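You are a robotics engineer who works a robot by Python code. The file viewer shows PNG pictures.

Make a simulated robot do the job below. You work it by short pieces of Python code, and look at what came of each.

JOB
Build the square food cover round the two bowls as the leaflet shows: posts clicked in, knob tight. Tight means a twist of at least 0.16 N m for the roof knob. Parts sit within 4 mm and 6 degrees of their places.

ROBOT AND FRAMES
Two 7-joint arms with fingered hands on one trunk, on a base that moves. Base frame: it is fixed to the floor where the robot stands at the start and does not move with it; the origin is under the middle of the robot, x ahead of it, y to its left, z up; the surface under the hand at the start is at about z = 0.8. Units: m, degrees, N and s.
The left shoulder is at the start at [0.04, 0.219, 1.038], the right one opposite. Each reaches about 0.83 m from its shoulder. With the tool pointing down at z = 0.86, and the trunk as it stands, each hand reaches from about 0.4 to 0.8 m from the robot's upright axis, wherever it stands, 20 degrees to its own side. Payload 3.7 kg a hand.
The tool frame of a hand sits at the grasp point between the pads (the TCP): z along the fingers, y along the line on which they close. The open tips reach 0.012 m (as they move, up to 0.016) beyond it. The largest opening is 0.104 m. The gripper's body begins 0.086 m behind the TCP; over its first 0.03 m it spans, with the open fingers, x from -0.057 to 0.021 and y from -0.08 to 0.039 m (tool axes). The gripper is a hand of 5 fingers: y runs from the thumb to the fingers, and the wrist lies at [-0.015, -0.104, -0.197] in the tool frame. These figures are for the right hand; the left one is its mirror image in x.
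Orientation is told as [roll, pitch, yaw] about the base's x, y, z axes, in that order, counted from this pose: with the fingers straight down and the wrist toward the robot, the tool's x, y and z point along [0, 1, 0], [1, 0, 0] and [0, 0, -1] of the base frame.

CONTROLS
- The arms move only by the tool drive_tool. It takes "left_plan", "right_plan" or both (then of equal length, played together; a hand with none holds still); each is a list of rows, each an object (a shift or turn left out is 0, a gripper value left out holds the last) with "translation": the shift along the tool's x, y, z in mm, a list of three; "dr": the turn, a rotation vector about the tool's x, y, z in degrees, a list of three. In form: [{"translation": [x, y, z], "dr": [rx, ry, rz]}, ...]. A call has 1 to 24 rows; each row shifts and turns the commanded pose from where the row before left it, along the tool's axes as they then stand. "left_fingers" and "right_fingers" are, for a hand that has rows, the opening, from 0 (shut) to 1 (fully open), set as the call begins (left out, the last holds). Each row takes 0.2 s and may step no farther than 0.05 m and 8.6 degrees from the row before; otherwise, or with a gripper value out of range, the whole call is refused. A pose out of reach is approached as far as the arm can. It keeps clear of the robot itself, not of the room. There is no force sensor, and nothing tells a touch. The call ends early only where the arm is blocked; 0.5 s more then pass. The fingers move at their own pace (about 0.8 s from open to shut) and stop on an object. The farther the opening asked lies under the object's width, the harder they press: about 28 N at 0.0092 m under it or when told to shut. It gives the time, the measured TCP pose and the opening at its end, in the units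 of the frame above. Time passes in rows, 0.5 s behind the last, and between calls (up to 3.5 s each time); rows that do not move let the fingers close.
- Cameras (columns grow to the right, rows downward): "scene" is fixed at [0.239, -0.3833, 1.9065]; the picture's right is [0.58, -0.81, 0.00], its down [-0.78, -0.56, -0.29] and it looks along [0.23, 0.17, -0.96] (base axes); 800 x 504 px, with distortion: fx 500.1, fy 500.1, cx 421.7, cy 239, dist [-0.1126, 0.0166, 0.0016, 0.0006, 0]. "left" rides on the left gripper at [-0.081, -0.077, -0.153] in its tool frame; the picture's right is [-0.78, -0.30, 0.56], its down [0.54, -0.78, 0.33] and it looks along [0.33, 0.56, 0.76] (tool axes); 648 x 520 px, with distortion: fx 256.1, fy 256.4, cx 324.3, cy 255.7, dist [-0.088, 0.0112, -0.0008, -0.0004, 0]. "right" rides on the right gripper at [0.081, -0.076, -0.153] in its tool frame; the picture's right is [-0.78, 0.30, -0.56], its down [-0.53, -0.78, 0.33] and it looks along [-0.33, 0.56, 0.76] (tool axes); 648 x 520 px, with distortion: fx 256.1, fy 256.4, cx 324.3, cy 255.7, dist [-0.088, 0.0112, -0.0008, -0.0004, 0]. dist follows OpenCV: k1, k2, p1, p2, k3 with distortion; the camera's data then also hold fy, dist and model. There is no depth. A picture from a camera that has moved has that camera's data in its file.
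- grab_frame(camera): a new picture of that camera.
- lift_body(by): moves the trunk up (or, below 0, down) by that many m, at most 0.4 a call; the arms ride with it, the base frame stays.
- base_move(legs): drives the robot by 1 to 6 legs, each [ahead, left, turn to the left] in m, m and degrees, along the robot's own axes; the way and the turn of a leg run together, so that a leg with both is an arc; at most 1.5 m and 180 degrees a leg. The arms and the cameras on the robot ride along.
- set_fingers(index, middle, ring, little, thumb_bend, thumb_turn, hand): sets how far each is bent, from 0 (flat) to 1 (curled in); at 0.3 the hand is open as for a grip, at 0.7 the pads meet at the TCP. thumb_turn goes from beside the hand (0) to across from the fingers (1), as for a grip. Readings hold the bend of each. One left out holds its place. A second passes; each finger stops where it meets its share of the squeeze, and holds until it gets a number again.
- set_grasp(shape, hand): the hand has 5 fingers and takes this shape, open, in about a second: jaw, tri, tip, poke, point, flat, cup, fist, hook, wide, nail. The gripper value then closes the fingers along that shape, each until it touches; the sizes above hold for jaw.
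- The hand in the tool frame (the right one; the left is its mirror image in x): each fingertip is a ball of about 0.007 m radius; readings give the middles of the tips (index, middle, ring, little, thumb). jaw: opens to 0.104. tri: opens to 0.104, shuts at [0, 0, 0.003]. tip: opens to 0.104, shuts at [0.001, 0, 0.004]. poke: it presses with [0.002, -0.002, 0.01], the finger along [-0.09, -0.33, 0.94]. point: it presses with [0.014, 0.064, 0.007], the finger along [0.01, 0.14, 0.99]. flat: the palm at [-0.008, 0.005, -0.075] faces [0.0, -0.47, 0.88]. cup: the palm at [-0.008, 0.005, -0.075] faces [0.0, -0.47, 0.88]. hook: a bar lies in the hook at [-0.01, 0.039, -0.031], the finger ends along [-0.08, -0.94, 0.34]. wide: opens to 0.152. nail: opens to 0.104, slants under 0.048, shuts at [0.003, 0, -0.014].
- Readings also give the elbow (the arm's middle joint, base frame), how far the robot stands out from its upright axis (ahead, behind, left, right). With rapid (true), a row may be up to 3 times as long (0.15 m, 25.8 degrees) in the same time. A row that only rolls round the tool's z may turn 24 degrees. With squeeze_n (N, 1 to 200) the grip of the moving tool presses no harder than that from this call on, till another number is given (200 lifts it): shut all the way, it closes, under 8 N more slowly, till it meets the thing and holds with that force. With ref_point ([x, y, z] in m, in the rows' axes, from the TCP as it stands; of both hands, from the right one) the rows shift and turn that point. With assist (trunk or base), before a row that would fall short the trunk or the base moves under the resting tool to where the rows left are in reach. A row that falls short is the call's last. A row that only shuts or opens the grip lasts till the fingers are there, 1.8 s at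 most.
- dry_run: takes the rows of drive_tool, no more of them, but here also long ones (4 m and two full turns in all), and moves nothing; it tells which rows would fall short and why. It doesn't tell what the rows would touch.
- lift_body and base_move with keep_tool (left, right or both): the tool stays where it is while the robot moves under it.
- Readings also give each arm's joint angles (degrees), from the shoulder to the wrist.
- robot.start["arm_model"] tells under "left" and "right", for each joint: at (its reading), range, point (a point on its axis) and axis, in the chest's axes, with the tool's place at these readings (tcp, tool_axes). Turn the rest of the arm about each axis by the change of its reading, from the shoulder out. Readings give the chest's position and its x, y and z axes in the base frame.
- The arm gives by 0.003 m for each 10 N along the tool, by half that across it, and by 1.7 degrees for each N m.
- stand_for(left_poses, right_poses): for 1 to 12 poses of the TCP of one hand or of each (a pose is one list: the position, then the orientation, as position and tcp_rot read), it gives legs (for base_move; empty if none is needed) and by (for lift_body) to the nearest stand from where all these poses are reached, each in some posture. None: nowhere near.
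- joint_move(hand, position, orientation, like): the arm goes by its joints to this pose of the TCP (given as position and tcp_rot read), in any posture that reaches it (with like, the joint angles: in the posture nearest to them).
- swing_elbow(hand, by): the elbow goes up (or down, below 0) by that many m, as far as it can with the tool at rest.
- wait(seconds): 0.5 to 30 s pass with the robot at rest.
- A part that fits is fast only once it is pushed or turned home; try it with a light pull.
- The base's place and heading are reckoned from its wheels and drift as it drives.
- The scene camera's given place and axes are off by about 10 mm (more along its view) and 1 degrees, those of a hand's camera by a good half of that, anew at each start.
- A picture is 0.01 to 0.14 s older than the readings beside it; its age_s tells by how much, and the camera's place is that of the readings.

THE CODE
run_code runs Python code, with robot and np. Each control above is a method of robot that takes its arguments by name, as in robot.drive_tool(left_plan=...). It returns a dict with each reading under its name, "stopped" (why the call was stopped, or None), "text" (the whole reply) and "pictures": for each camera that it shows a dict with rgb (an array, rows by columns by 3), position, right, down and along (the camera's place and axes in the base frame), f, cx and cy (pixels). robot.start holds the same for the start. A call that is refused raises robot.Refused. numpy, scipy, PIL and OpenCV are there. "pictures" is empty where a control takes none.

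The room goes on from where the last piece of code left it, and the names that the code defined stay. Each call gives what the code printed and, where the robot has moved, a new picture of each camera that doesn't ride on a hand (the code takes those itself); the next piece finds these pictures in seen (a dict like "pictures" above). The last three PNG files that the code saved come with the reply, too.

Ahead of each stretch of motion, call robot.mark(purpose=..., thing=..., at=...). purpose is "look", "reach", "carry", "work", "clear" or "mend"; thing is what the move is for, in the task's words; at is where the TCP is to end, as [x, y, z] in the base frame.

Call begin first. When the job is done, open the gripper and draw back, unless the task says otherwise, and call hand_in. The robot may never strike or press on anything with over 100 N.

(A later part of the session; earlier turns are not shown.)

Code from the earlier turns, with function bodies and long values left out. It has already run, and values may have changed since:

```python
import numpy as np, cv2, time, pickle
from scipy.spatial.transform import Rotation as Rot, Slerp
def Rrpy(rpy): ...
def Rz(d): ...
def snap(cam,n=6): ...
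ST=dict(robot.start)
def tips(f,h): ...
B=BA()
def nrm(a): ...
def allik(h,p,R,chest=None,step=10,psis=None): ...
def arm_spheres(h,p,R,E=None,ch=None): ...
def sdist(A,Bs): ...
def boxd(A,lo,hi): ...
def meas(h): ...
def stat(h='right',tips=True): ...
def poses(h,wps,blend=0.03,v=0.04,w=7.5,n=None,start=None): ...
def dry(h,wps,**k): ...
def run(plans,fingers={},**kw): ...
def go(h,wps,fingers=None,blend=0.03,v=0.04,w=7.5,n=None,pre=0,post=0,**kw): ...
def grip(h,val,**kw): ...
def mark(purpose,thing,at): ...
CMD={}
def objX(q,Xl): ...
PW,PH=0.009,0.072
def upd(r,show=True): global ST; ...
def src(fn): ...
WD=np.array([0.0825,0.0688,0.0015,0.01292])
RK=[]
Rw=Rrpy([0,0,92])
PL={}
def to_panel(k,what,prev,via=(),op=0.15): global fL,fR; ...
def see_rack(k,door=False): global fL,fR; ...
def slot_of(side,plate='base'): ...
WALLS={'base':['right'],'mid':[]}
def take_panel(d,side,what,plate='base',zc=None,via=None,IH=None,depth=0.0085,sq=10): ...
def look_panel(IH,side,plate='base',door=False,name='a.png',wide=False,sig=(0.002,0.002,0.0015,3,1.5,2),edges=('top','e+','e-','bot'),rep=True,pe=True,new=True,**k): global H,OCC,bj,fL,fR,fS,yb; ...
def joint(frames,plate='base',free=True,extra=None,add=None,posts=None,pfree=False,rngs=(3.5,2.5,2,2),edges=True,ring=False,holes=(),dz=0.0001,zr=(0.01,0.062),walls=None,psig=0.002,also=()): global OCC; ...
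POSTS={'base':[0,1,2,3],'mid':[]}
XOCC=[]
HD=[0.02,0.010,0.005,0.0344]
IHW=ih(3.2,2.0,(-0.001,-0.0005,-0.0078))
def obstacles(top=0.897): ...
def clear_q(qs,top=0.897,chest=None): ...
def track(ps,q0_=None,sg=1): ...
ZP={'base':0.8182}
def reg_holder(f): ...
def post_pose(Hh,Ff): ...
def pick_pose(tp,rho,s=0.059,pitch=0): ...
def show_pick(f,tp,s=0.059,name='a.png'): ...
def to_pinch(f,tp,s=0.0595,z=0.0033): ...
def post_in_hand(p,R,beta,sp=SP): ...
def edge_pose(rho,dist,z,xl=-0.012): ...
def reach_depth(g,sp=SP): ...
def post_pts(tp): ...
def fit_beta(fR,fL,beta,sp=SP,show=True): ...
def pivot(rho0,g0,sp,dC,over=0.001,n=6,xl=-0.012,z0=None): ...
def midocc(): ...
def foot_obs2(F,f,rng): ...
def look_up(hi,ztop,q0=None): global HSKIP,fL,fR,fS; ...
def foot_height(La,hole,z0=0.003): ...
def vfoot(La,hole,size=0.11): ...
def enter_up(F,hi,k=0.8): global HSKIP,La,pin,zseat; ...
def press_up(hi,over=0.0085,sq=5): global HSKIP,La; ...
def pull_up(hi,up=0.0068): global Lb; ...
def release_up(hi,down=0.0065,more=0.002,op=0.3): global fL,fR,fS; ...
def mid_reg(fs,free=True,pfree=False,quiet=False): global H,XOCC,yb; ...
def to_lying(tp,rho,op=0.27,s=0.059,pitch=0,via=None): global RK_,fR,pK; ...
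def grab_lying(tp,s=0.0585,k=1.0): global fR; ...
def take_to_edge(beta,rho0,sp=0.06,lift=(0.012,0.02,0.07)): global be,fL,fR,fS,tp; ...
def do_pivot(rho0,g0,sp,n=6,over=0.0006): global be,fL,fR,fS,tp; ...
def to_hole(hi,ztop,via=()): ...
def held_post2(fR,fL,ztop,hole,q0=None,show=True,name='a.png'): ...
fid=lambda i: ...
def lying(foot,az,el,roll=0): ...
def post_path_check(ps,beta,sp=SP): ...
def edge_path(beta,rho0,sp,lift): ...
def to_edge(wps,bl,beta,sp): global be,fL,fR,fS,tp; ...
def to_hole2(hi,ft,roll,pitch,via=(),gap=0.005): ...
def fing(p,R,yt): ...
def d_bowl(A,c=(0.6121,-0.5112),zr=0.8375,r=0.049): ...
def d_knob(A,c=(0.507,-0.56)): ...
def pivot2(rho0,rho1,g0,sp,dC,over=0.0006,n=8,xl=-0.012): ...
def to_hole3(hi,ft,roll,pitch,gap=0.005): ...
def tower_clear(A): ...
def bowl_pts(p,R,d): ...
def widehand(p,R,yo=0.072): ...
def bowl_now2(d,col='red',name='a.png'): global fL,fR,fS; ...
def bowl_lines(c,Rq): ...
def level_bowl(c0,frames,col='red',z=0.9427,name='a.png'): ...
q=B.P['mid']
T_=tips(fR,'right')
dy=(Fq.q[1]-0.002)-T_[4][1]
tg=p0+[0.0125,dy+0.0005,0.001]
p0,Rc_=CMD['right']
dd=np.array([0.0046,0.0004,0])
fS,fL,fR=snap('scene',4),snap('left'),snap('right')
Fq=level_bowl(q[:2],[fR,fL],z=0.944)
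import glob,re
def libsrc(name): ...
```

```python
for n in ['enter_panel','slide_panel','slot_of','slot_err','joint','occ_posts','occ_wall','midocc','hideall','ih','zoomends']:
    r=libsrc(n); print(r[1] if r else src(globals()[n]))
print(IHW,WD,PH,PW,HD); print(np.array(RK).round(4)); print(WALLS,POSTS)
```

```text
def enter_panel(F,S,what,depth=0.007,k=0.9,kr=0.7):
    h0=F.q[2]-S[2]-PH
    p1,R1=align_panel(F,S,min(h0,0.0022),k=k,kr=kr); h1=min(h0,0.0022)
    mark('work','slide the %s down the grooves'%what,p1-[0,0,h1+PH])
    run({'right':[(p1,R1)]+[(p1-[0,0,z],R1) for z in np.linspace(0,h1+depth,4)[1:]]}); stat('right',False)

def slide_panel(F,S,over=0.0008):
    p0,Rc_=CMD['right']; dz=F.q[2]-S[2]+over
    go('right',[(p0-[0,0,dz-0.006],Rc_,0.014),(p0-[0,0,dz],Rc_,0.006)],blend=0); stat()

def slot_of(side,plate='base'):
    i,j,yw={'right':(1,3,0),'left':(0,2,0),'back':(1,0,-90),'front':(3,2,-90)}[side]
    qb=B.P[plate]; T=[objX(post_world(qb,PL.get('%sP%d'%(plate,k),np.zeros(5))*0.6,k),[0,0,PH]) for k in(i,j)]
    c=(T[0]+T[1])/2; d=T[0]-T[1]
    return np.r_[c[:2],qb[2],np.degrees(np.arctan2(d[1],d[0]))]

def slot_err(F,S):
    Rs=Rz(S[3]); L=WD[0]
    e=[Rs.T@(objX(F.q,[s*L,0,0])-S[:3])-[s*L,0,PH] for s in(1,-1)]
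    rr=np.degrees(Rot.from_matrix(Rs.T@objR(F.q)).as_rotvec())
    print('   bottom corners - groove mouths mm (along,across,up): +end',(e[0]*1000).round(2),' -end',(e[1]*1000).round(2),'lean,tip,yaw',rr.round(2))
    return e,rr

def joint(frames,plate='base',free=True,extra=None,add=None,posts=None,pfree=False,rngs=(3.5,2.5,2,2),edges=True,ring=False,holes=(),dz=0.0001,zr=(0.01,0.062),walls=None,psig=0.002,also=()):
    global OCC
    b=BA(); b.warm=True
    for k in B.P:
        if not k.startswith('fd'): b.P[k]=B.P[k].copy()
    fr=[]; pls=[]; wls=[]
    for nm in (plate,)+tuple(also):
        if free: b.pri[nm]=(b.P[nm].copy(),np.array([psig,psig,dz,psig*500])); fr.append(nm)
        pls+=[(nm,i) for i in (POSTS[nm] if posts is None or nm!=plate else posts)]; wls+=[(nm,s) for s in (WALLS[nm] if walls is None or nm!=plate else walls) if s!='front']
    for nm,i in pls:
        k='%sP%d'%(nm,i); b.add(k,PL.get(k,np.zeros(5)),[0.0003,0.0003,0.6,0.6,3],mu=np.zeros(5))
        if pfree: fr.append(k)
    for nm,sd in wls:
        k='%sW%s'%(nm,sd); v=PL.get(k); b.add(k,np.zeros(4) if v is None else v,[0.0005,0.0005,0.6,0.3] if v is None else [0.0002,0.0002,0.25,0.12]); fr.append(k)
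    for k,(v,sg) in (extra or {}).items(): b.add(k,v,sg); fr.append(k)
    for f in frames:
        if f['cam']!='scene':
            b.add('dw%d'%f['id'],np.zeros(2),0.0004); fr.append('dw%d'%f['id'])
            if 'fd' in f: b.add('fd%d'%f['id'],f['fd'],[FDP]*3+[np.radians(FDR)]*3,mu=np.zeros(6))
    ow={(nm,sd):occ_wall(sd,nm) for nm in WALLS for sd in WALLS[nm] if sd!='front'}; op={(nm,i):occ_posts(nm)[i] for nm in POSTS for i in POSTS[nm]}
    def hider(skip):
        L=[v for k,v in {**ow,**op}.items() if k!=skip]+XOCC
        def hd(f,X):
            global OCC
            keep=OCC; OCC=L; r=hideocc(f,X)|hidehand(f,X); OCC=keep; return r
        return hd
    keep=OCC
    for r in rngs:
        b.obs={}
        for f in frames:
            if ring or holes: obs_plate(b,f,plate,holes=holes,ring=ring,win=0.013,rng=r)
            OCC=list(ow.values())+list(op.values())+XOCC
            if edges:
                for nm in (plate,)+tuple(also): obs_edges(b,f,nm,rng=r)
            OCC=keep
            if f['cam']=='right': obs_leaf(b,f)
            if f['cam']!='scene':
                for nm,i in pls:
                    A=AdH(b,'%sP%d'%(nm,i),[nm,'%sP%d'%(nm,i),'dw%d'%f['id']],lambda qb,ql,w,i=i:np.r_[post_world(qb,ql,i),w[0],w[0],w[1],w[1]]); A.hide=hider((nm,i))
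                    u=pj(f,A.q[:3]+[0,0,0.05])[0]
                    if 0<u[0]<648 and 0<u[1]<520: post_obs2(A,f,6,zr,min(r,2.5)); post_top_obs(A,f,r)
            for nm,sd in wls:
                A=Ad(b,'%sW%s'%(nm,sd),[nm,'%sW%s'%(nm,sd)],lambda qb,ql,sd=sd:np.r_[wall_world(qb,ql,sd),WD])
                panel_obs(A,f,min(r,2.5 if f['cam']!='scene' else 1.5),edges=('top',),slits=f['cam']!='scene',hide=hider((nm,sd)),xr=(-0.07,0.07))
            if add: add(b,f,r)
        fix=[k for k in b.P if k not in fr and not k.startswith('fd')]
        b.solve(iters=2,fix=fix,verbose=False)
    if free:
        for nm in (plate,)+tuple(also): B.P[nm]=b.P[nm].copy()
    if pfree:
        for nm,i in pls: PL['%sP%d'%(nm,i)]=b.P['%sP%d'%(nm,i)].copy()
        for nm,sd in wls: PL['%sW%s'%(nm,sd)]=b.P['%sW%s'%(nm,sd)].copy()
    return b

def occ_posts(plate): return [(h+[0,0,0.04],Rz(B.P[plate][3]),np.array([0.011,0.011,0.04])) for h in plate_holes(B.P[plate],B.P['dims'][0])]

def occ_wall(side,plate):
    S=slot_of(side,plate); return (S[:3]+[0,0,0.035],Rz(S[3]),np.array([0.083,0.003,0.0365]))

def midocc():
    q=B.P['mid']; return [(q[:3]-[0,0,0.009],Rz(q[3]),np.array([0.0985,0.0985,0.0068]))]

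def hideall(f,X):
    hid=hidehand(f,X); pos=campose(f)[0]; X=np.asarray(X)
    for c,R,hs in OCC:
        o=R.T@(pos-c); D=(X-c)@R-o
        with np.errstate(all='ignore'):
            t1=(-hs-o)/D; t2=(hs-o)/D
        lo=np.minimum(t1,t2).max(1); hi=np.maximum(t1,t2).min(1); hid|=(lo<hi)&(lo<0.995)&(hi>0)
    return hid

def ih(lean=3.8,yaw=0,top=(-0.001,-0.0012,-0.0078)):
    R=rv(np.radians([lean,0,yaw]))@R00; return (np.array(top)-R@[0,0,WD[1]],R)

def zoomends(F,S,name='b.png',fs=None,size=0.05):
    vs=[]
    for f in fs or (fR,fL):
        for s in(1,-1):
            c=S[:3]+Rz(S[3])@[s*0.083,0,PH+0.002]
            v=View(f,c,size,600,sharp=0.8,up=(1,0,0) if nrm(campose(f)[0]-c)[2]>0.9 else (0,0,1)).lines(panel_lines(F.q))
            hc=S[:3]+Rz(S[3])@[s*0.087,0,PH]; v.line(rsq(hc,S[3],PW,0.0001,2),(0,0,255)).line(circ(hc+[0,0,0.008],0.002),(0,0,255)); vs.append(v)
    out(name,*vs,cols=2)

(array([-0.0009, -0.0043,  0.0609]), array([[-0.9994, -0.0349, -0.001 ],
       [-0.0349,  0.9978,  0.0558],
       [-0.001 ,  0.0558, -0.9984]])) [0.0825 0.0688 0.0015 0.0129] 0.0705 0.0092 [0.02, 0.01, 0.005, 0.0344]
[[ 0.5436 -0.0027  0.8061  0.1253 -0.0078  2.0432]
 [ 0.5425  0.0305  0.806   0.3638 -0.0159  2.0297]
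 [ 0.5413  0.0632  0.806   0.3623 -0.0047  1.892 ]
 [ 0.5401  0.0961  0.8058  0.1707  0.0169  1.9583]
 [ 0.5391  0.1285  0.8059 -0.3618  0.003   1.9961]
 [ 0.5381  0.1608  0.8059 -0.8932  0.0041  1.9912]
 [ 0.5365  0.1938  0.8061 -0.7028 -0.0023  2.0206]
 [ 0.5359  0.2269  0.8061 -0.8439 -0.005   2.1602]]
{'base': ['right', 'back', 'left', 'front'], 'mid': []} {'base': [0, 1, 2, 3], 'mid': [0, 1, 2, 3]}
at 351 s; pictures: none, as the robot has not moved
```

```python
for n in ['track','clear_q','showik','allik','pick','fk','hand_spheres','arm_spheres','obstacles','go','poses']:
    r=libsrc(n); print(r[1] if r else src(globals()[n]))
```

```text
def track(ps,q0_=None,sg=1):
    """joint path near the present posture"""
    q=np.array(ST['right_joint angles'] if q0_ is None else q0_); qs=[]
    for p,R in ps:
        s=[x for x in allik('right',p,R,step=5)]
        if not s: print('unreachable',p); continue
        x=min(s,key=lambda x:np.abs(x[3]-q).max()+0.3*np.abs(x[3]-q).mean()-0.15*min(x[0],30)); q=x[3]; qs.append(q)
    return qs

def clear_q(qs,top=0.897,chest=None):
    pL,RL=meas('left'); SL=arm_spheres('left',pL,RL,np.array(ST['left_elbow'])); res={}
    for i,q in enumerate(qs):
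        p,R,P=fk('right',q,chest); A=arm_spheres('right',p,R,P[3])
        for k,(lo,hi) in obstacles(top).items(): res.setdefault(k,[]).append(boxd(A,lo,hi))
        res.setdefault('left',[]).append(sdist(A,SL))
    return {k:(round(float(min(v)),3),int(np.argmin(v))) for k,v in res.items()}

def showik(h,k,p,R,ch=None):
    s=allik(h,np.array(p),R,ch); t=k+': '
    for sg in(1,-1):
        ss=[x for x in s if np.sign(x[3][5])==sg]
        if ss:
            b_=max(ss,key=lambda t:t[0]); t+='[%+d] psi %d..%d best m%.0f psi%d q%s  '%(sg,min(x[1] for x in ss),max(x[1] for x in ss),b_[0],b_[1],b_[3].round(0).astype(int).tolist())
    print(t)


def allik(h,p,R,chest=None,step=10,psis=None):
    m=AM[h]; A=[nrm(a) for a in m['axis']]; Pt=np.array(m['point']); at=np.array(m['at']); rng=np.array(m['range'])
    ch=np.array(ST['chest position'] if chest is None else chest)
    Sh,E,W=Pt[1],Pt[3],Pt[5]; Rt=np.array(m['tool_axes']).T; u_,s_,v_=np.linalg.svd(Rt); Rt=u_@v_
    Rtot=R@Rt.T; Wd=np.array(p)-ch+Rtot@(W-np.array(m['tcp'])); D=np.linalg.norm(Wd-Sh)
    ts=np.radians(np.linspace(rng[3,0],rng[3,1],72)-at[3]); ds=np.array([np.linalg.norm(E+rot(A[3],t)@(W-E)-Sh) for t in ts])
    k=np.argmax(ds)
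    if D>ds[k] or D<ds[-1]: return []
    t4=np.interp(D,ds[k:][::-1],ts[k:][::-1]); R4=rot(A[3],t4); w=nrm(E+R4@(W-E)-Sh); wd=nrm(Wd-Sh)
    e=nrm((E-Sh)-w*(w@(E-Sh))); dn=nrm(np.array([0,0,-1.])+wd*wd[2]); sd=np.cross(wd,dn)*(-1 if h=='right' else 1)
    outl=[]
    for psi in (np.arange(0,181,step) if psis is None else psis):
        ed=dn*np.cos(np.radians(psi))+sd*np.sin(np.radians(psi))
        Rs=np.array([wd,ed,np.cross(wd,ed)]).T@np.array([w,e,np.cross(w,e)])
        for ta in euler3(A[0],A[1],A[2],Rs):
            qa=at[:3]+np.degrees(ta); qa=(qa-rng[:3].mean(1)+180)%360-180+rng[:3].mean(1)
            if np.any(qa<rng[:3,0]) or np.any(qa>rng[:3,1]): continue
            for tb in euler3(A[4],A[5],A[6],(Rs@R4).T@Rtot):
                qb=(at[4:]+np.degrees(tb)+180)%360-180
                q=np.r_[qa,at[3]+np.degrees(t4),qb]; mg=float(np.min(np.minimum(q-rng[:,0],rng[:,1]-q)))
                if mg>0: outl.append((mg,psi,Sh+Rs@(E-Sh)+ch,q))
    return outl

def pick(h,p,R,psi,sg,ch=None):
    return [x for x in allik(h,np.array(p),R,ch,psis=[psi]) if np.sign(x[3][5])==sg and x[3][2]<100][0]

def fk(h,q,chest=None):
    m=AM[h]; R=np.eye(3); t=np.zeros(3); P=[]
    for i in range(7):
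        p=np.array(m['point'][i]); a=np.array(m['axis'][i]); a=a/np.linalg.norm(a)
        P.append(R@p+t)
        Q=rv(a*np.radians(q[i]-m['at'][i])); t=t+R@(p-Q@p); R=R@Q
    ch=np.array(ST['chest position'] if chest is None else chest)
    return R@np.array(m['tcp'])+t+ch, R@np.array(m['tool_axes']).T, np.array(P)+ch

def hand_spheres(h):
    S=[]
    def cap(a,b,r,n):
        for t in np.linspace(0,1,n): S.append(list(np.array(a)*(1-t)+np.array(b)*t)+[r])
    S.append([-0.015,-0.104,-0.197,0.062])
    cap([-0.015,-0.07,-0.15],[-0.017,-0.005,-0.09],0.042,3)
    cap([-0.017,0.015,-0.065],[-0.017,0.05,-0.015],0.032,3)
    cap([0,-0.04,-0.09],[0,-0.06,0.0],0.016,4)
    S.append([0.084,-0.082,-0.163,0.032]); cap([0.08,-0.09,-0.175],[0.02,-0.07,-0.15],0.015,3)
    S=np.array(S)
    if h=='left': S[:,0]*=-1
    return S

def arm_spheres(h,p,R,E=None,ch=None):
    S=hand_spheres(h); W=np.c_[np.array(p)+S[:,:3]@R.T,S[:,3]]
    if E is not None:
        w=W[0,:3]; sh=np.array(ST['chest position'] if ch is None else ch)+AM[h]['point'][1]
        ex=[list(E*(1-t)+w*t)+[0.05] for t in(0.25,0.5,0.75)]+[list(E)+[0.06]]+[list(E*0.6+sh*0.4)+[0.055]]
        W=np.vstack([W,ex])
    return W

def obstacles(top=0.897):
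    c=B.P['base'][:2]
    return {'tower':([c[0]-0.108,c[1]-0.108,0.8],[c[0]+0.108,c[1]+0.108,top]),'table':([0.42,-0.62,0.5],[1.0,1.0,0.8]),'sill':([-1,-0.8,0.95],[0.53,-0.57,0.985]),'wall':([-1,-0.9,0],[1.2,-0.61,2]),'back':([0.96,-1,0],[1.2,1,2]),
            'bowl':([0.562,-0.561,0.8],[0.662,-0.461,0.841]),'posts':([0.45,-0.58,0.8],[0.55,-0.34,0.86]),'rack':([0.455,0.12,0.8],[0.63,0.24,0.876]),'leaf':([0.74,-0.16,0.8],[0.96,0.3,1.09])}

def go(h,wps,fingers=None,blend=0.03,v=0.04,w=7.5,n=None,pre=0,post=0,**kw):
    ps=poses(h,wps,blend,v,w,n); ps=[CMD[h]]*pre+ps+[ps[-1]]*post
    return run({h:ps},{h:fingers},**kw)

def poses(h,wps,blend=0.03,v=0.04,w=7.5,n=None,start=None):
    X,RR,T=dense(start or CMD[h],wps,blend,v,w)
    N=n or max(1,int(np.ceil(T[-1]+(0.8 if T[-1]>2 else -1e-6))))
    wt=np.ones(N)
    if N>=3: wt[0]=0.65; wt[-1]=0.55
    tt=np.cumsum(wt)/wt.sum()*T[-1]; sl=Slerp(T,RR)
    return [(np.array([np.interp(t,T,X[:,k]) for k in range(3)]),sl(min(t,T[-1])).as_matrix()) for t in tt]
at 351 s; pictures: none, as the robot has not moved
```

```python
ch0=np.array(ST['chest position']); print(ch0,ST['left_elbow'],ST['left_joint angles'])
def clr(p,R,ch,dl=0):
    pL,RL=meas('left'); SL=arm_spheres('left',pL+[0,0,dl],RL,np.array(ST['left_elbow'])+[0,0,dl],ch); o=[]
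    for m,psi,E,q in allik('right',p,R,ch,step=15):
        if q[5]<0 and q[2]<100:
            A=arm_spheres('right',p,R,E,ch); o.append('psi%d m%.0f Ez%.2f tw%.0f L%.0f'%(psi,m,E[2],1000*boxd(A[-5:],*obstacles(0.982)['tower']),1000*sdist(A,SL)))
    return o
for dz,dl in((0,0),(0.06,0),(0.06,0.06)):
    print('--- trunk',dz,'left',dl)
    ch=ch0+[0,0,dz]
    for nm,p,R in [('rack4',objX(RK[4],[0,0,0.061]),Rw),('rack7',objX(RK[7],[0,0,0.061]),Rw),('rack7 up',objX(RK[7],[0,0,0.25]),Rw),('right',np.r_[slot_of('right','mid')[:2],1.05],Rw),('left',np.r_[slot_of('left','mid')[:2],1.05],Rw),('back',np.r_[slot_of('back','mid')[:2],1.05],Rrpy([0,0,4])),('front',np.r_[slot_of('front','mid')[:2],1.05],Rrpy([0,0,4]))]:
        print(nm,clr(p,R,ch,dl))
```

```text
[0.0524 0.0392 1.1623] [0.1717, 0.4664, 0.9376] [17.8, 44.8, -64.3, 127.2, -129.6, 10.3, -59.9]
--- trunk 0 left 0
rack4 ['psi0 m7 Ez0.95 tw12 L11', 'psi15 m14 Ez0.96 tw-5 L34', 'psi30 m21 Ez0.97 tw-10 L61', 'psi45 m27 Ez1.00 tw-1 L92', 'psi60 m31 Ez1.03 tw16 L95', 'psi75 m33 Ez1.07 tw35 L95', 'psi90 m34 Ez1.11 tw54 L95', 'psi105 m32 Ez1.15 tw64 L95', 'psi120 m22 Ez1.19 tw74 L95']
rack7 ['psi15 m2 Ez1.00 tw51 L-7', 'psi30 m7 Ez1.01 tw35 L24', 'psi45 m12 Ez1.03 tw28 L33', 'psi60 m14 Ez1.05 tw34 L33', 'psi75 m16 Ez1.08 tw50 L33', 'psi90 m16 Ez1.11 tw71 L33', 'psi105 m15 Ez1.14 tw94 L33', 'psi120 m12 Ez1.17 tw113 L33']
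rack7 up ['psi30 m3 Ez1.11 tw89 L89', 'psi45 m8 Ez1.13 tw99 L118', 'psi60 m12 Ez1.15 tw119 L132', 'psi75 m14 Ez1.18 tw145 L132', 'psi90 m16 Ez1.21 tw175 L132', 'psi105 m16 Ez1.24 tw206 L132', 'psi120 m14 Ez1.27 tw236 L132', 'psi135 m1 Ez1.29 tw257 L132']
right ['psi45 m2 Ez1.11 tw139 L274', 'psi60 m10 Ez1.14 tw170 L283', 'psi75 m18 Ez1.17 tw197 L283', 'psi90 m24 Ez1.21 tw215 L283', 'psi105 m20 Ez1.24 tw229 L283', 'psi120 m6 Ez1.28 tw236 L283', 'psi120 m6 Ez1.28 tw236 L283']
left ['psi30 m2 Ez1.05 tw52 L204', 'psi45 m12 Ez1.08 tw79 L210', 'psi60 m22 Ez1.12 tw119 L210', 'psi75 m31 Ez1.16 tw160 L210', 'psi90 m38 Ez1.21 tw195 L210', 'psi105 m24 Ez1.25 tw217 L210', 'psi120 m9 Ez1.30 tw227 L210', 'psi120 m2 Ez1.30 tw227 L210']
back ['psi0 m5 Ez1.01 tw31 L121', 'psi15 m7 Ez1.02 tw37 L167', 'psi30 m12 Ez1.04 tw52 L206', 'psi45 m19 Ez1.07 tw81 L236', 'psi60 m27 Ez1.11 tw125 L264', 'psi75 m36 Ez1.16 tw164 L274', 'psi90 m46 Ez1.21 tw196 L274', 'psi105 m35 Ez1.26 tw218 L274', 'psi105 m1 Ez1.26 tw218 L274', 'psi120 m17 Ez1.31 tw230 L274', 'psi120 m5 Ez1.31 tw230 L274', 'psi135 m1 Ez1.35 tw240 L274']
front ['psi45 m1 Ez1.03 tw140 L198', 'psi60 m13 Ez1.08 tw182 L198', 'psi75 m15 Ez1.15 tw214 L198', 'psi90 m15 Ez1.21 tw233 L198', 'psi105 m15 Ez1.28 tw250 L198', 'psi105 m15 Ez1.28 tw250 L198', 'psi120 m15 Ez1.34 tw265 L198', 'psi135 m8 Ez1.39 tw278 L198']
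--- trunk 0.06 left 0
rack4 ['psi0 m8 Ez1.00 tw24 L16', 'psi15 m15 Ez1.00 tw13 L51', 'psi30 m21 Ez1.02 tw11 L83', 'psi45 m26 Ez1.04 tw20 L95', 'psi60 m30 Ez1.07 tw34 L95', 'psi75 m32 Ez1.10 tw51 L95', 'psi90 m32 Ez1.14 tw61 L95', 'psi105 m30 Ez1.18 tw71 L95', 'psi120 m21 Ez1.21 tw80 L95']
rack7 ['psi15 m3 Ez1.05 tw71 L17', 'psi30 m7 Ez1.06 tw61 L33', 'psi45 m10 Ez1.07 tw59 L33', 'psi60 m13 Ez1.09 tw65 L33', 'psi75 m14 Ez1.11 tw78 L33', 'psi90 m13 Ez1.14 tw95 L33', 'psi105 m12 Ez1.17 tw112 L33', 'psi120 m9 Ez1.19 tw125 L33']
rack7 up ['psi30 m5 Ez1.13 tw109 L107', 'psi45 m10 Ez1.15 tw121 L132', 'psi60 m13 Ez1.18 tw142 L132', 'psi75 m16 Ez1.21 tw170 L132', 'psi90 m17 Ez1.24 tw202 L132', 'psi105 m16 Ez1.27 tw235 L132', 'psi120 m14 Ez1.30 tw258 L132', 'psi135 m1 Ez1.33 tw273 L132']
right ['psi45 m6 Ez1.13 tw161 L283', 'psi60 m14 Ez1.16 tw188 L283', 'psi75 m22 Ez1.20 tw211 L283', 'psi90 m29 Ez1.24 tw228 L283', 'psi105 m23 Ez1.27 tw237 L283', 'psi120 m9 Ez1.31 tw244 L283', 'psi120 m1 Ez1.31 tw244 L283']
left ['psi30 m5 Ez1.08 tw81 L210', 'psi45 m16 Ez1.11 tw107 L210', 'psi60 m26 Ez1.14 tw145 L210', 'psi75 m36 Ez1.19 tw181 L210', 'psi90 m42 Ez1.24 tw209 L210', 'psi105 m28 Ez1.28 tw224 L210', 'psi120 m12 Ez1.33 tw235 L210', 'psi120 m2 Ez1.33 tw235 L210']
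back ['psi0 m11 Ez1.03 tw62 L131', 'psi15 m13 Ez1.04 tw68 L179', 'psi30 m18 Ez1.06 tw81 L225', 'psi45 m24 Ez1.09 tw109 L257', 'psi60 m32 Ez1.14 tw147 L274', 'psi75 m41 Ez1.18 tw184 L274', 'psi90 m51 Ez1.24 tw210 L274', 'psi105 m36 Ez1.29 tw225 L274', 'psi120 m17 Ez1.34 tw237 L274', 'psi120 m5 Ez1.34 tw237 L274', 'psi135 m1 Ez1.38 tw248 L274']
front ['psi45 m7 Ez1.05 tw168 L198', 'psi60 m12 Ez1.10 tw196 L198', 'psi75 m12 Ez1.17 tw222 L198', 'psi90 m12 Ez1.24 tw239 L198', 'psi105 m12 Ez1.31 tw255 L198', 'psi105 m12 Ez1.31 tw255 L198', 'psi120 m12 Ez1.37 tw270 L198', 'psi135 m9 Ez1.43 tw283 L198']
--- trunk 0.06 left 0.06
rack4 ['psi0 m8 Ez1.00 tw24 L-5', 'psi15 m15 Ez1.00 tw13 L13', 'psi30 m21 Ez1.02 tw11 L39', 'psi45 m26 Ez1.04 tw20 L64', 'psi60 m30 Ez1.07 tw34 L66', 'psi75 m32 Ez1.10 tw51 L66', 'psi90 m32 Ez1.14 tw61 L66', 'psi105 m30 Ez1.18 tw71 L66', 'psi120 m21 Ez1.21 tw80 L66']
rack7 ['psi15 m3 Ez1.05 tw71 L-13', 'psi30 m7 Ez1.06 tw61 L12', 'psi45 m10 Ez1.07 tw59 L31', 'psi60 m13 Ez1.09 tw65 L31', 'psi75 m14 Ez1.11 tw78 L31', 'psi90 m13 Ez1.14 tw95 L31', 'psi105 m12 Ez1.17 tw112 L31', 'psi120 m9 Ez1.19 tw125 L31']
rack7 up ['psi30 m5 Ez1.13 tw109 L60', 'psi45 m10 Ez1.15 tw121 L93', 'psi60 m13 Ez1.18 tw142 L122', 'psi75 m16 Ez1.21 tw170 L122', 'psi90 m17 Ez1.24 tw202 L122', 'psi105 m16 Ez1.27 tw235 L122', 'psi120 m14 Ez1.30 tw258 L122', 'psi135 m1 Ez1.33 tw273 L122']
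right ['psi45 m6 Ez1.13 tw161 L257', 'psi60 m14 Ez1.16 tw188 L257', 'psi75 m22 Ez1.20 tw211 L257', 'psi90 m29 Ez1.24 tw228 L257', 'psi105 m23 Ez1.27 tw237 L257', 'psi120 m9 Ez1.31 tw244 L257', 'psi120 m1 Ez1.31 tw244 L257']
left ['psi30 m5 Ez1.08 tw81 L175', 'psi45 m16 Ez1.11 tw107 L175', 'psi60 m26 Ez1.14 tw145 L175', 'psi75 m36 Ez1.19 tw181 L175', 'psi90 m42 Ez1.24 tw209 L175', 'psi105 m28 Ez1.28 tw224 L175', 'psi120 m12 Ez1.33 tw235 L175', 'psi120 m2 Ez1.33 tw235 L175']
back ['psi0 m11 Ez1.03 tw62 L100', 'psi15 m13 Ez1.04 tw68 L150', 'psi30 m18 Ez1.06 tw81 L200', 'psi45 m24 Ez1.09 tw109 L230', 'psi60 m32 Ez1.14 tw147 L248', 'psi75 m41 Ez1.18 tw184 L248', 'psi90 m51 Ez1.24 tw210 L248', 'psi105 m36 Ez1.29 tw225 L248', 'psi120 m17 Ez1.34 tw237 L248', 'psi120 m5 Ez1.34 tw237 L248', 'psi135 m1 Ez1.38 tw248 L248']
front ['psi45 m7 Ez1.05 tw168 L163', 'psi60 m12 Ez1.10 tw196 L163', 'psi75 m12 Ez1.17 tw222 L163', 'psi90 m12 Ez1.24 tw239 L163', 'psi105 m12 Ez1.31 tw255 L163', 'psi105 m12 Ez1.31 tw255 L163', 'psi120 m12 Ez1.37 tw270 L163', 'psi135 m9 Ez1.43 tw283 L163']
at 351 s; pictures: none, as the robot has not moved
```

```python
print(libsrc('upd')); print(libsrc('run')[1])
p0,Rc_=CMD['right']; mark('clear','red bowl',p0+[-0.008,0,0.072])
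go('right',[(p0+[-0.005,0,0.002],Rc_,0.005),(p0+[-0.008,0,0.013],Rc_,0.012)],blend=0.002); stat('right',False)
c0=np.array(ST['chest position'])
r=robot.lift_body(by=0.06); ST.update({k:v for k,v in r.items() if k not in('pictures','text')}); print(r['stopped'],np.array(ST['chest position'])-c0)
for h in('left','right'): CMD[h]=(CMD[h][0]+[0,0,0.06],CMD[h][1]); stat(h,False)
fS,fL,fR=snap('scene',4),snap('left'),snap('right'); mid_reg([fS,fR,fL],pfree=True)
Fq=level_bowl(B.P['mid'][:2],[fR,fL],z=0.944)
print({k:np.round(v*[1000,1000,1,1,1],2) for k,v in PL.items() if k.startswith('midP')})
```

```text
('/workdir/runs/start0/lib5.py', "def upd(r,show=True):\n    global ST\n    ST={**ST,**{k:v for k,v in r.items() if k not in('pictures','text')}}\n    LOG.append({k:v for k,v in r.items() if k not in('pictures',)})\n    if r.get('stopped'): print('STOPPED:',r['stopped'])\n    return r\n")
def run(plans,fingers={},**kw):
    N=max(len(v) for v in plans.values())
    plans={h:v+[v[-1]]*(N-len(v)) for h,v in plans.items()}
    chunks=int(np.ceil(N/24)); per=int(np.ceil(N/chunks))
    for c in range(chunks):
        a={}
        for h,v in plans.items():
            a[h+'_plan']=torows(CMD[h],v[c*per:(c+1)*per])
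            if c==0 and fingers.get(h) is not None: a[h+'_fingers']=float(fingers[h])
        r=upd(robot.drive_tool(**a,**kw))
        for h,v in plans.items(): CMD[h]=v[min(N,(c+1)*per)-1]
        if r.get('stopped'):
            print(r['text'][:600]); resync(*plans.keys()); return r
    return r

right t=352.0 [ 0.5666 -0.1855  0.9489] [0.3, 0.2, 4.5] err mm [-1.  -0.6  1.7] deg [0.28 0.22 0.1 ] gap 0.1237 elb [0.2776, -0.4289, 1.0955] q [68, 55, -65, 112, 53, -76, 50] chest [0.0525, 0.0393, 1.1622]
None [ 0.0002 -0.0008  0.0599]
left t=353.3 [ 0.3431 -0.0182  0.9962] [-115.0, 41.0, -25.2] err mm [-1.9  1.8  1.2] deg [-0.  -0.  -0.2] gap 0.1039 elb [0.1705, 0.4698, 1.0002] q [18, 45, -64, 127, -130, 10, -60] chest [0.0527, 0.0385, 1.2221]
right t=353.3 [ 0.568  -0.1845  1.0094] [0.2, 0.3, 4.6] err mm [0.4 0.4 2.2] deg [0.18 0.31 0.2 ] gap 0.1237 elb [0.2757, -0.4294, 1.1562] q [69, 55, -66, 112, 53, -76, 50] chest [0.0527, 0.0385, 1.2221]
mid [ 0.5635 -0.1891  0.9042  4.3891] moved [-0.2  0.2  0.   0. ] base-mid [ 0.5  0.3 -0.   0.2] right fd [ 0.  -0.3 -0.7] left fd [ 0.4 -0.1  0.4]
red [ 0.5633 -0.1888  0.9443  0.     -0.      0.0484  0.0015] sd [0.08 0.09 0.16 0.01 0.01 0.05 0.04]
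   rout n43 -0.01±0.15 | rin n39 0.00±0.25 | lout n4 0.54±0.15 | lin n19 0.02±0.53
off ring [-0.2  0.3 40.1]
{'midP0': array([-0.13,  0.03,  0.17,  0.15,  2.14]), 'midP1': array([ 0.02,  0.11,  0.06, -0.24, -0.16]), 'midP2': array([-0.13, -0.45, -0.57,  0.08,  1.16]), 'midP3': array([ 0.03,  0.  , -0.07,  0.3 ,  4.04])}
at 353 s; pictures: scene, a.png
```

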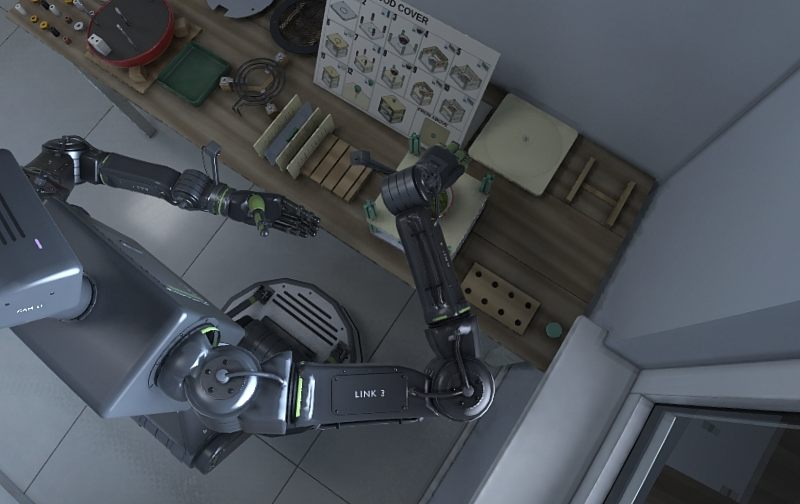

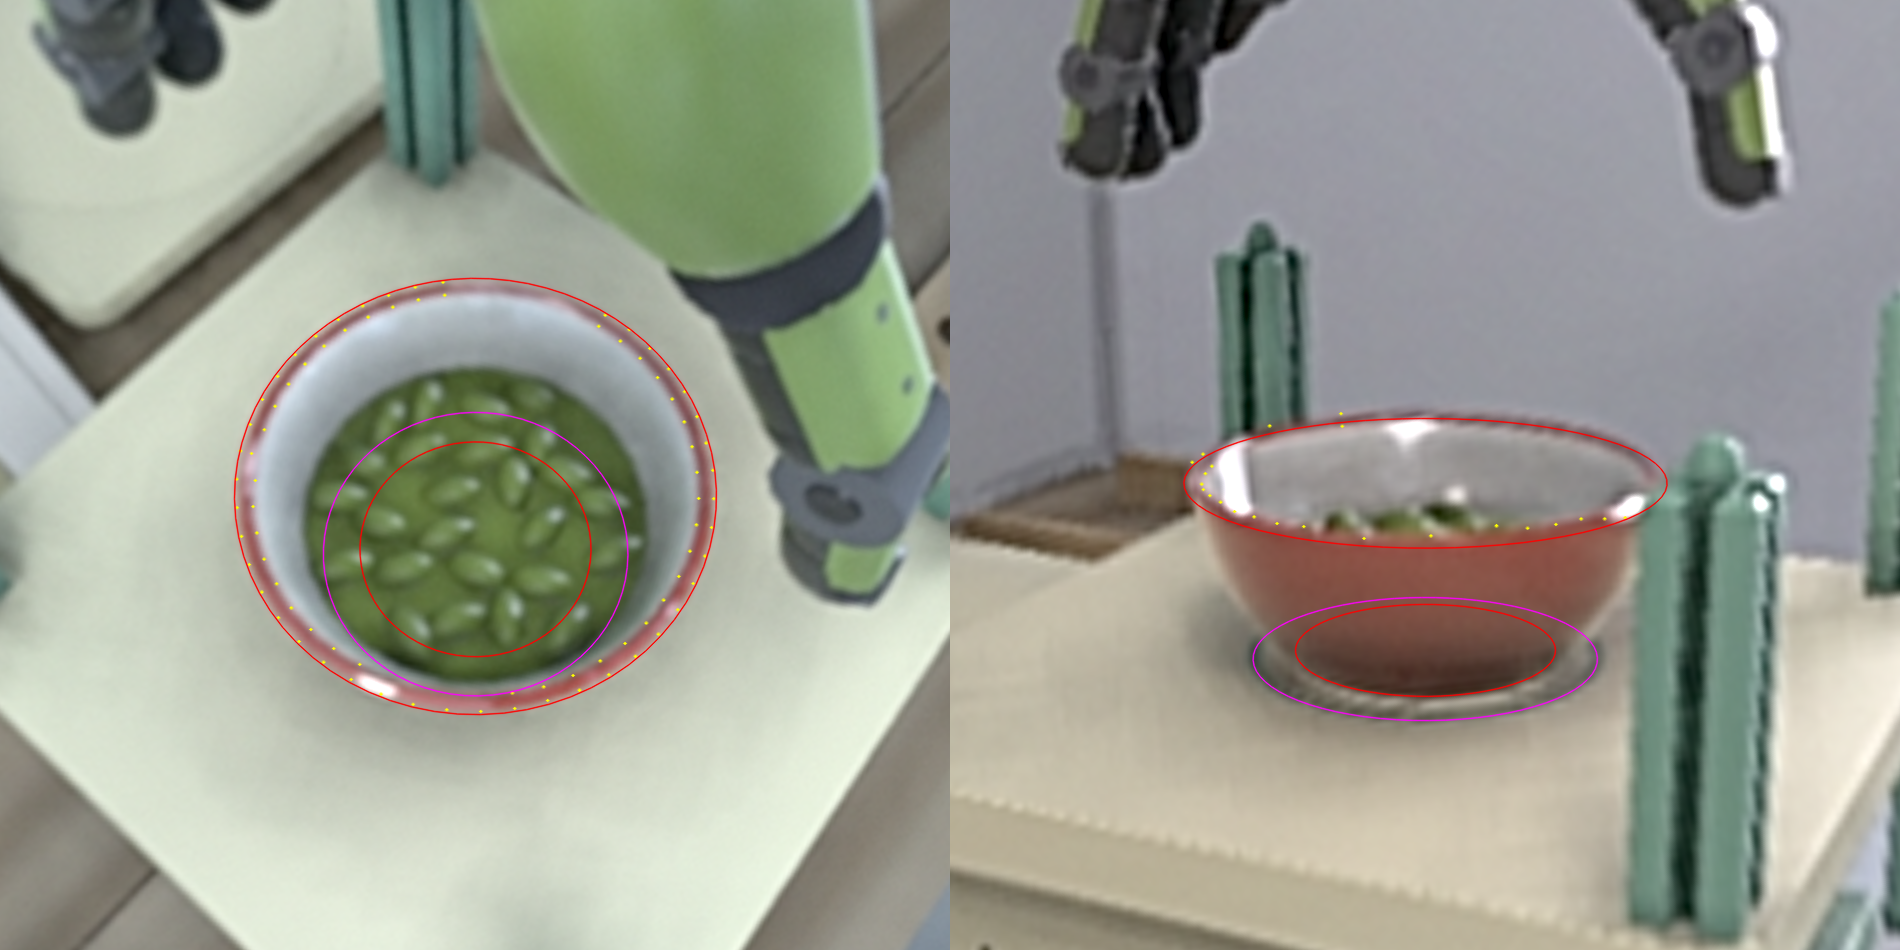

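```python
def path_clear(ps,top=0.982,IH=None):
    qs=track(ps); c=clear_q(qs,top); s={k:c[k] for k in('tower','leaf','left','sill','wall')}
    if IH is not None:
        m=[]
        for p,R in ps:
            P=np.array([[x,0,z] for x in np.linspace(-0.0825,0.0825,12) for z in(0,0.034,0.069)]); P=p+(IH[0]+P@IH[1].T)@R.T; A=np.c_[P,np.full(len(P),0.0015)]
            m.append([boxd(A,*obstacles(top)['tower']),boxd(A,*obstacles()['leaf']),sdist(A,arm_spheres('left',*meas('left')))])
        s['panel tower/leaf/left']=(np.array(m)*1000).round(0).T.tolist()
    print(len(ps),'rows',s); return s
def to_panel2(k,what,start_wps,op=0.15):
    top=objX(RK[k],[0,0,WD[1]]); hov=top+[0,0,0.02]+Rw@[0,0.0015,0]-[0.0005,0.0014,0]
    mark('reach',what,top-[0,0,0.008])
    wps=list(start_wps)+[(np.r_[hov[0],hov[1]-0.025,0.965],Rw,0.045),(hov,Rw,0.024)]; bl=[0.012]*(len(start_wps)-1)+[0.05,0.025]
    return wps,bl
wps,bl=to_panel2(4,'wall',[(np.array([0.555,-0.035,1.014]),Rrpy([0,0,52]),0.045)])
s=path_clear(poses('right',wps,blend=bl,w=8.3)); dry('right',wps,blend=bl,w=8.3)
```

```text
15 rows {'tower': (0.009, 0), 'leaf': (0.091, 0), 'left': (0.081, 14), 'sill': (0.162, 0), 'wall': (0.127, 0)}
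dry 15 every row is in reach
at 353 s; pictures: scene
```

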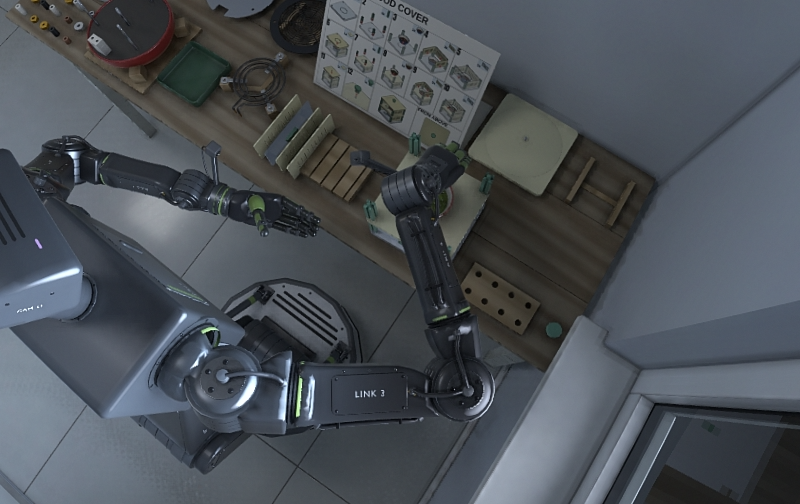

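```python
upd(robot.set_grasp(shape='tri',hand='right'))
go('right',wps,blend=bl,w=8.3,fingers=0.15,squeeze_n=10); stat()
d=see_rack(4)
```

```text
right t=358.6 [0.5402 0.1301 0.8979] [-0.2, 0.2, 92.0] err mm [1.6 1.1 3.2] deg [-0.19 -0.21  0.  ] gap 0.0149 elb [0.3805, -0.2098, 1.0972] q [66, 9, -74, 70, 86, -62, -40] chest [0.0546, 0.0405, 1.2208]
   bend [0.64, 0.64, 0.95, 0.96, 0.65, 1.0] tips [[8.6, 15.7, 4.7], [-9.3, 15.4, 4.0], [-25.6, -6.9, -54.9], [-36.1, -8.0, -62.0], [-0.3, -15.2, 2.4]]
panel [0.5398 0.1288 0.8056] [-0.2  -0.02  1.82] sd [0.09 0.17 0.26] [0.17 0.09 0.17] 
   r417sl n32 -0.01±0.20 | r417top n10 0.04±0.25 | r417e- n12 0.19±0.09
top in tool [ 0.5887 -0.9302 23.4648] cmd err [1.6166 1.0693 3.2305]
at 359 s; pictures: scene, a.png
```

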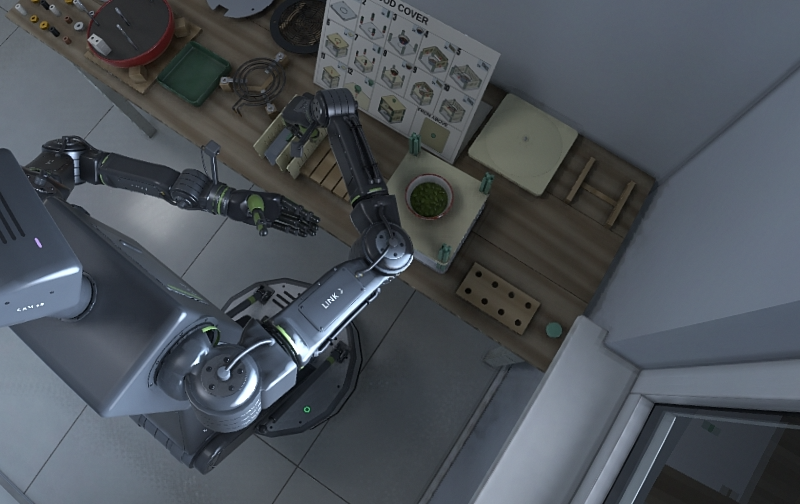

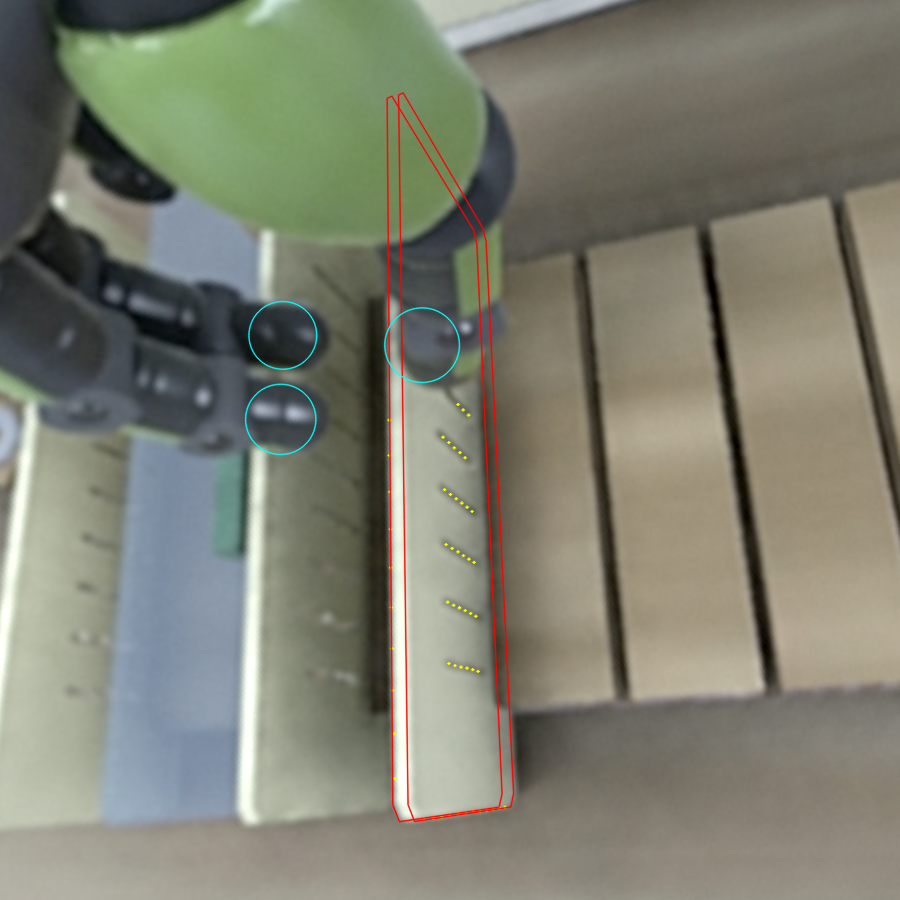

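```python
def take_panel2(d,side,what,depth=0.0085,sq=10,IH=None,gap=0.012):
    IH=IH or IHW
    p0,_=CMD['right']; tg=p0+Rw@((d-[0,-0.0015,-depth])*[0.8,0.8,1])
    S=slot_of(side,'mid'); Rt=Rz(S[3])@IH[1].T; pt=S[:3]+[0,0,PH+gap]-Rt@IH[0]-[0,0,0.001]; zc=S[2]+PH+0.0855
    dirn=nrm(np.r_[(tg-pt)[:2],0]); turn=side in('back','front')
    Rm=Slerp([0,1],Rot.from_matrix([Rw,Rt]))
    wps=[(tg+[0,0,0.022],Rw,0.011),(tg+[0,-0.002,0.095],Rw,0.032),(np.array([tg[0]*0.8+pt[0]*0.2,0.035 if turn else 0.0,zc]),Rm(0.35).as_matrix(),0.042),(np.r_[pt[:2],zc]+dirn*0.008,Rt,0.042),(pt,Rt,0.012)]; bl=[0.005,0.015,0.04,0.008]
    s=path_clear(poses('right',wps,blend=bl,w=8,start=(tg,Rw)),IH=IH); m=np.array(s['panel tower/leaf/left'])
    if m[0,:-2].min()<10 or m[1:].min()<15 or s['tower'][0]<0.012 or s['left'][0]<0.015: print('NOT MOVED'); return False
    go('right',[(tg,Rw)],v=0.013,fingers=0.125)
    grip('right',0.0,squeeze_n=sq); stat()
    mark('carry',what,pt-[0,0,PH+gap]); go('right',wps,blend=bl,w=8); stat(); return True
def look_mid(IH,side,door=False,**k):
    global XOCC,joint
    XOCC=midocc()+[(B.P['mid'][:3]+[0,0,0.02],np.eye(3),np.array([0.042,0.042,0.02]))]; B.P['base'][[0,1,3]]=B.P['mid'][[0,1,3]]
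    j0=joint
    joint=lambda fr,pl,**kw:j0(fr,pl,**{'also':('base',),'psig':0.001,**kw})
    try: r=look_panel(IH,side,'mid',door=door,**k)
    finally: joint=j0; XOCC=[]; B.P['mid'][2]=ZP['mid']; B.P['base'][2]=ZP['base']
    return r
if take_panel2(d,'right','wall'):
    F,IH,S=look_mid(IHW,'right',wide=True)
```

```text
17 rows {'tower': (0.041, 0), 'leaf': (0.121, 1), 'left': (0.067, 0), 'sill': (0.191, 16), 'wall': (0.147, 16), 'panel tower/leaf/left': [[204.0, 204.0, 204.0, 203.0, 194.0, 162.0, 130.0, 98.0, 62.0, 26.0, 16.0, 16.0, 16.0, 16.0, 16.0, 8.0, 2.0], [117.0, 117.0, 117.0, 117.0, 116.0, 115.0, 113.0, 112.0, 109.0, 106.0, 102.0, 99.0, 96.0, 104.0, 126.0, 136.0, 139.0], [112.0, 107.0, 97.0, 89.0, 85.0, 77.0, 77.0, 74.0, 76.0, 87.0, 108.0, 137.0, 170.0, 205.0, 242.0, 255.0, 258.0]]}
right t=360.9 [0.5382 0.1297 0.8656] [-0.3, 0.0, 92.0] err mm [0.1 0.2 2.9] deg [ 0.01 -0.3   0.  ] gap 0.0 elb [0.3731, -0.2082, 1.0797] q [63, 8, -75, 67, 85, -60, -43] chest [0.053, 0.0409, 1.2208]
   bend [0.7, 0.7, 0.96, 0.98, 0.7, 1.0] tips [[8.4, 7.1, 3.6], [-8.6, 7.0, 4.5], [-25.2, -6.9, -57.4], [-35.9, -7.5, -63.2], [-0.5, -7.0, 3.0]]
right t=365.4 [ 0.5691 -0.2741  1.0473] [-0.1, -3.1, 96.1] err mm [-0.   0.8  0.6] deg [-0.09 -0.05 -0.29] gap 0.0 elb [0.3096, -0.4042, 1.1752] q [74, 48, -56, 62, 111, -100, -80] chest [0.0522, 0.0382, 1.2228]
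   bend [0.7, 0.7, 1.0, 1.0, 0.7, 1.0] tips [[7.9, 7.6, 3.7], [-8.6, 7.0, 4.5], [-25.6, -3.7, -65.9], [-37.1, -5.4, -70.5], [-0.5, -7.0, 3.0]]
panel [ 0.5686 -0.2745  0.9875] [0.4  1.16 3.24] sd [0.24 0.24 0.24] [0.21 0.14 0.2 ] plate moved [-0.3  0.1 -0.  -0.1]
   l419sl n41 -0.20±0.45 | l419top n14 0.15±0.36 | l419e+ n12 0.30±0.07 | l419e- n12 0.20±0.10 | l419bot n20 -0.01±0.17 | r420sl n24 0.09±0.13 | r420top n7 -0.09±0.10 | r420bot n5 -0.12±0.08
   top in tool [ -1.5   1.5 -10.2] foot [-0.1 -1.5 58.6] turn in hand [2.5 1.1 2.9] cmd err [-0.4 -1.2 -0.7]
   bottom corners - groove mouths mm (along,across,up): +end [-1.13 -0.28 11.16]  -end [-1.07  2.82 14.44] lean,tip,yaw [ 0.47  1.13 -1.08]
at 365 s; pictures: scene, a.png
```

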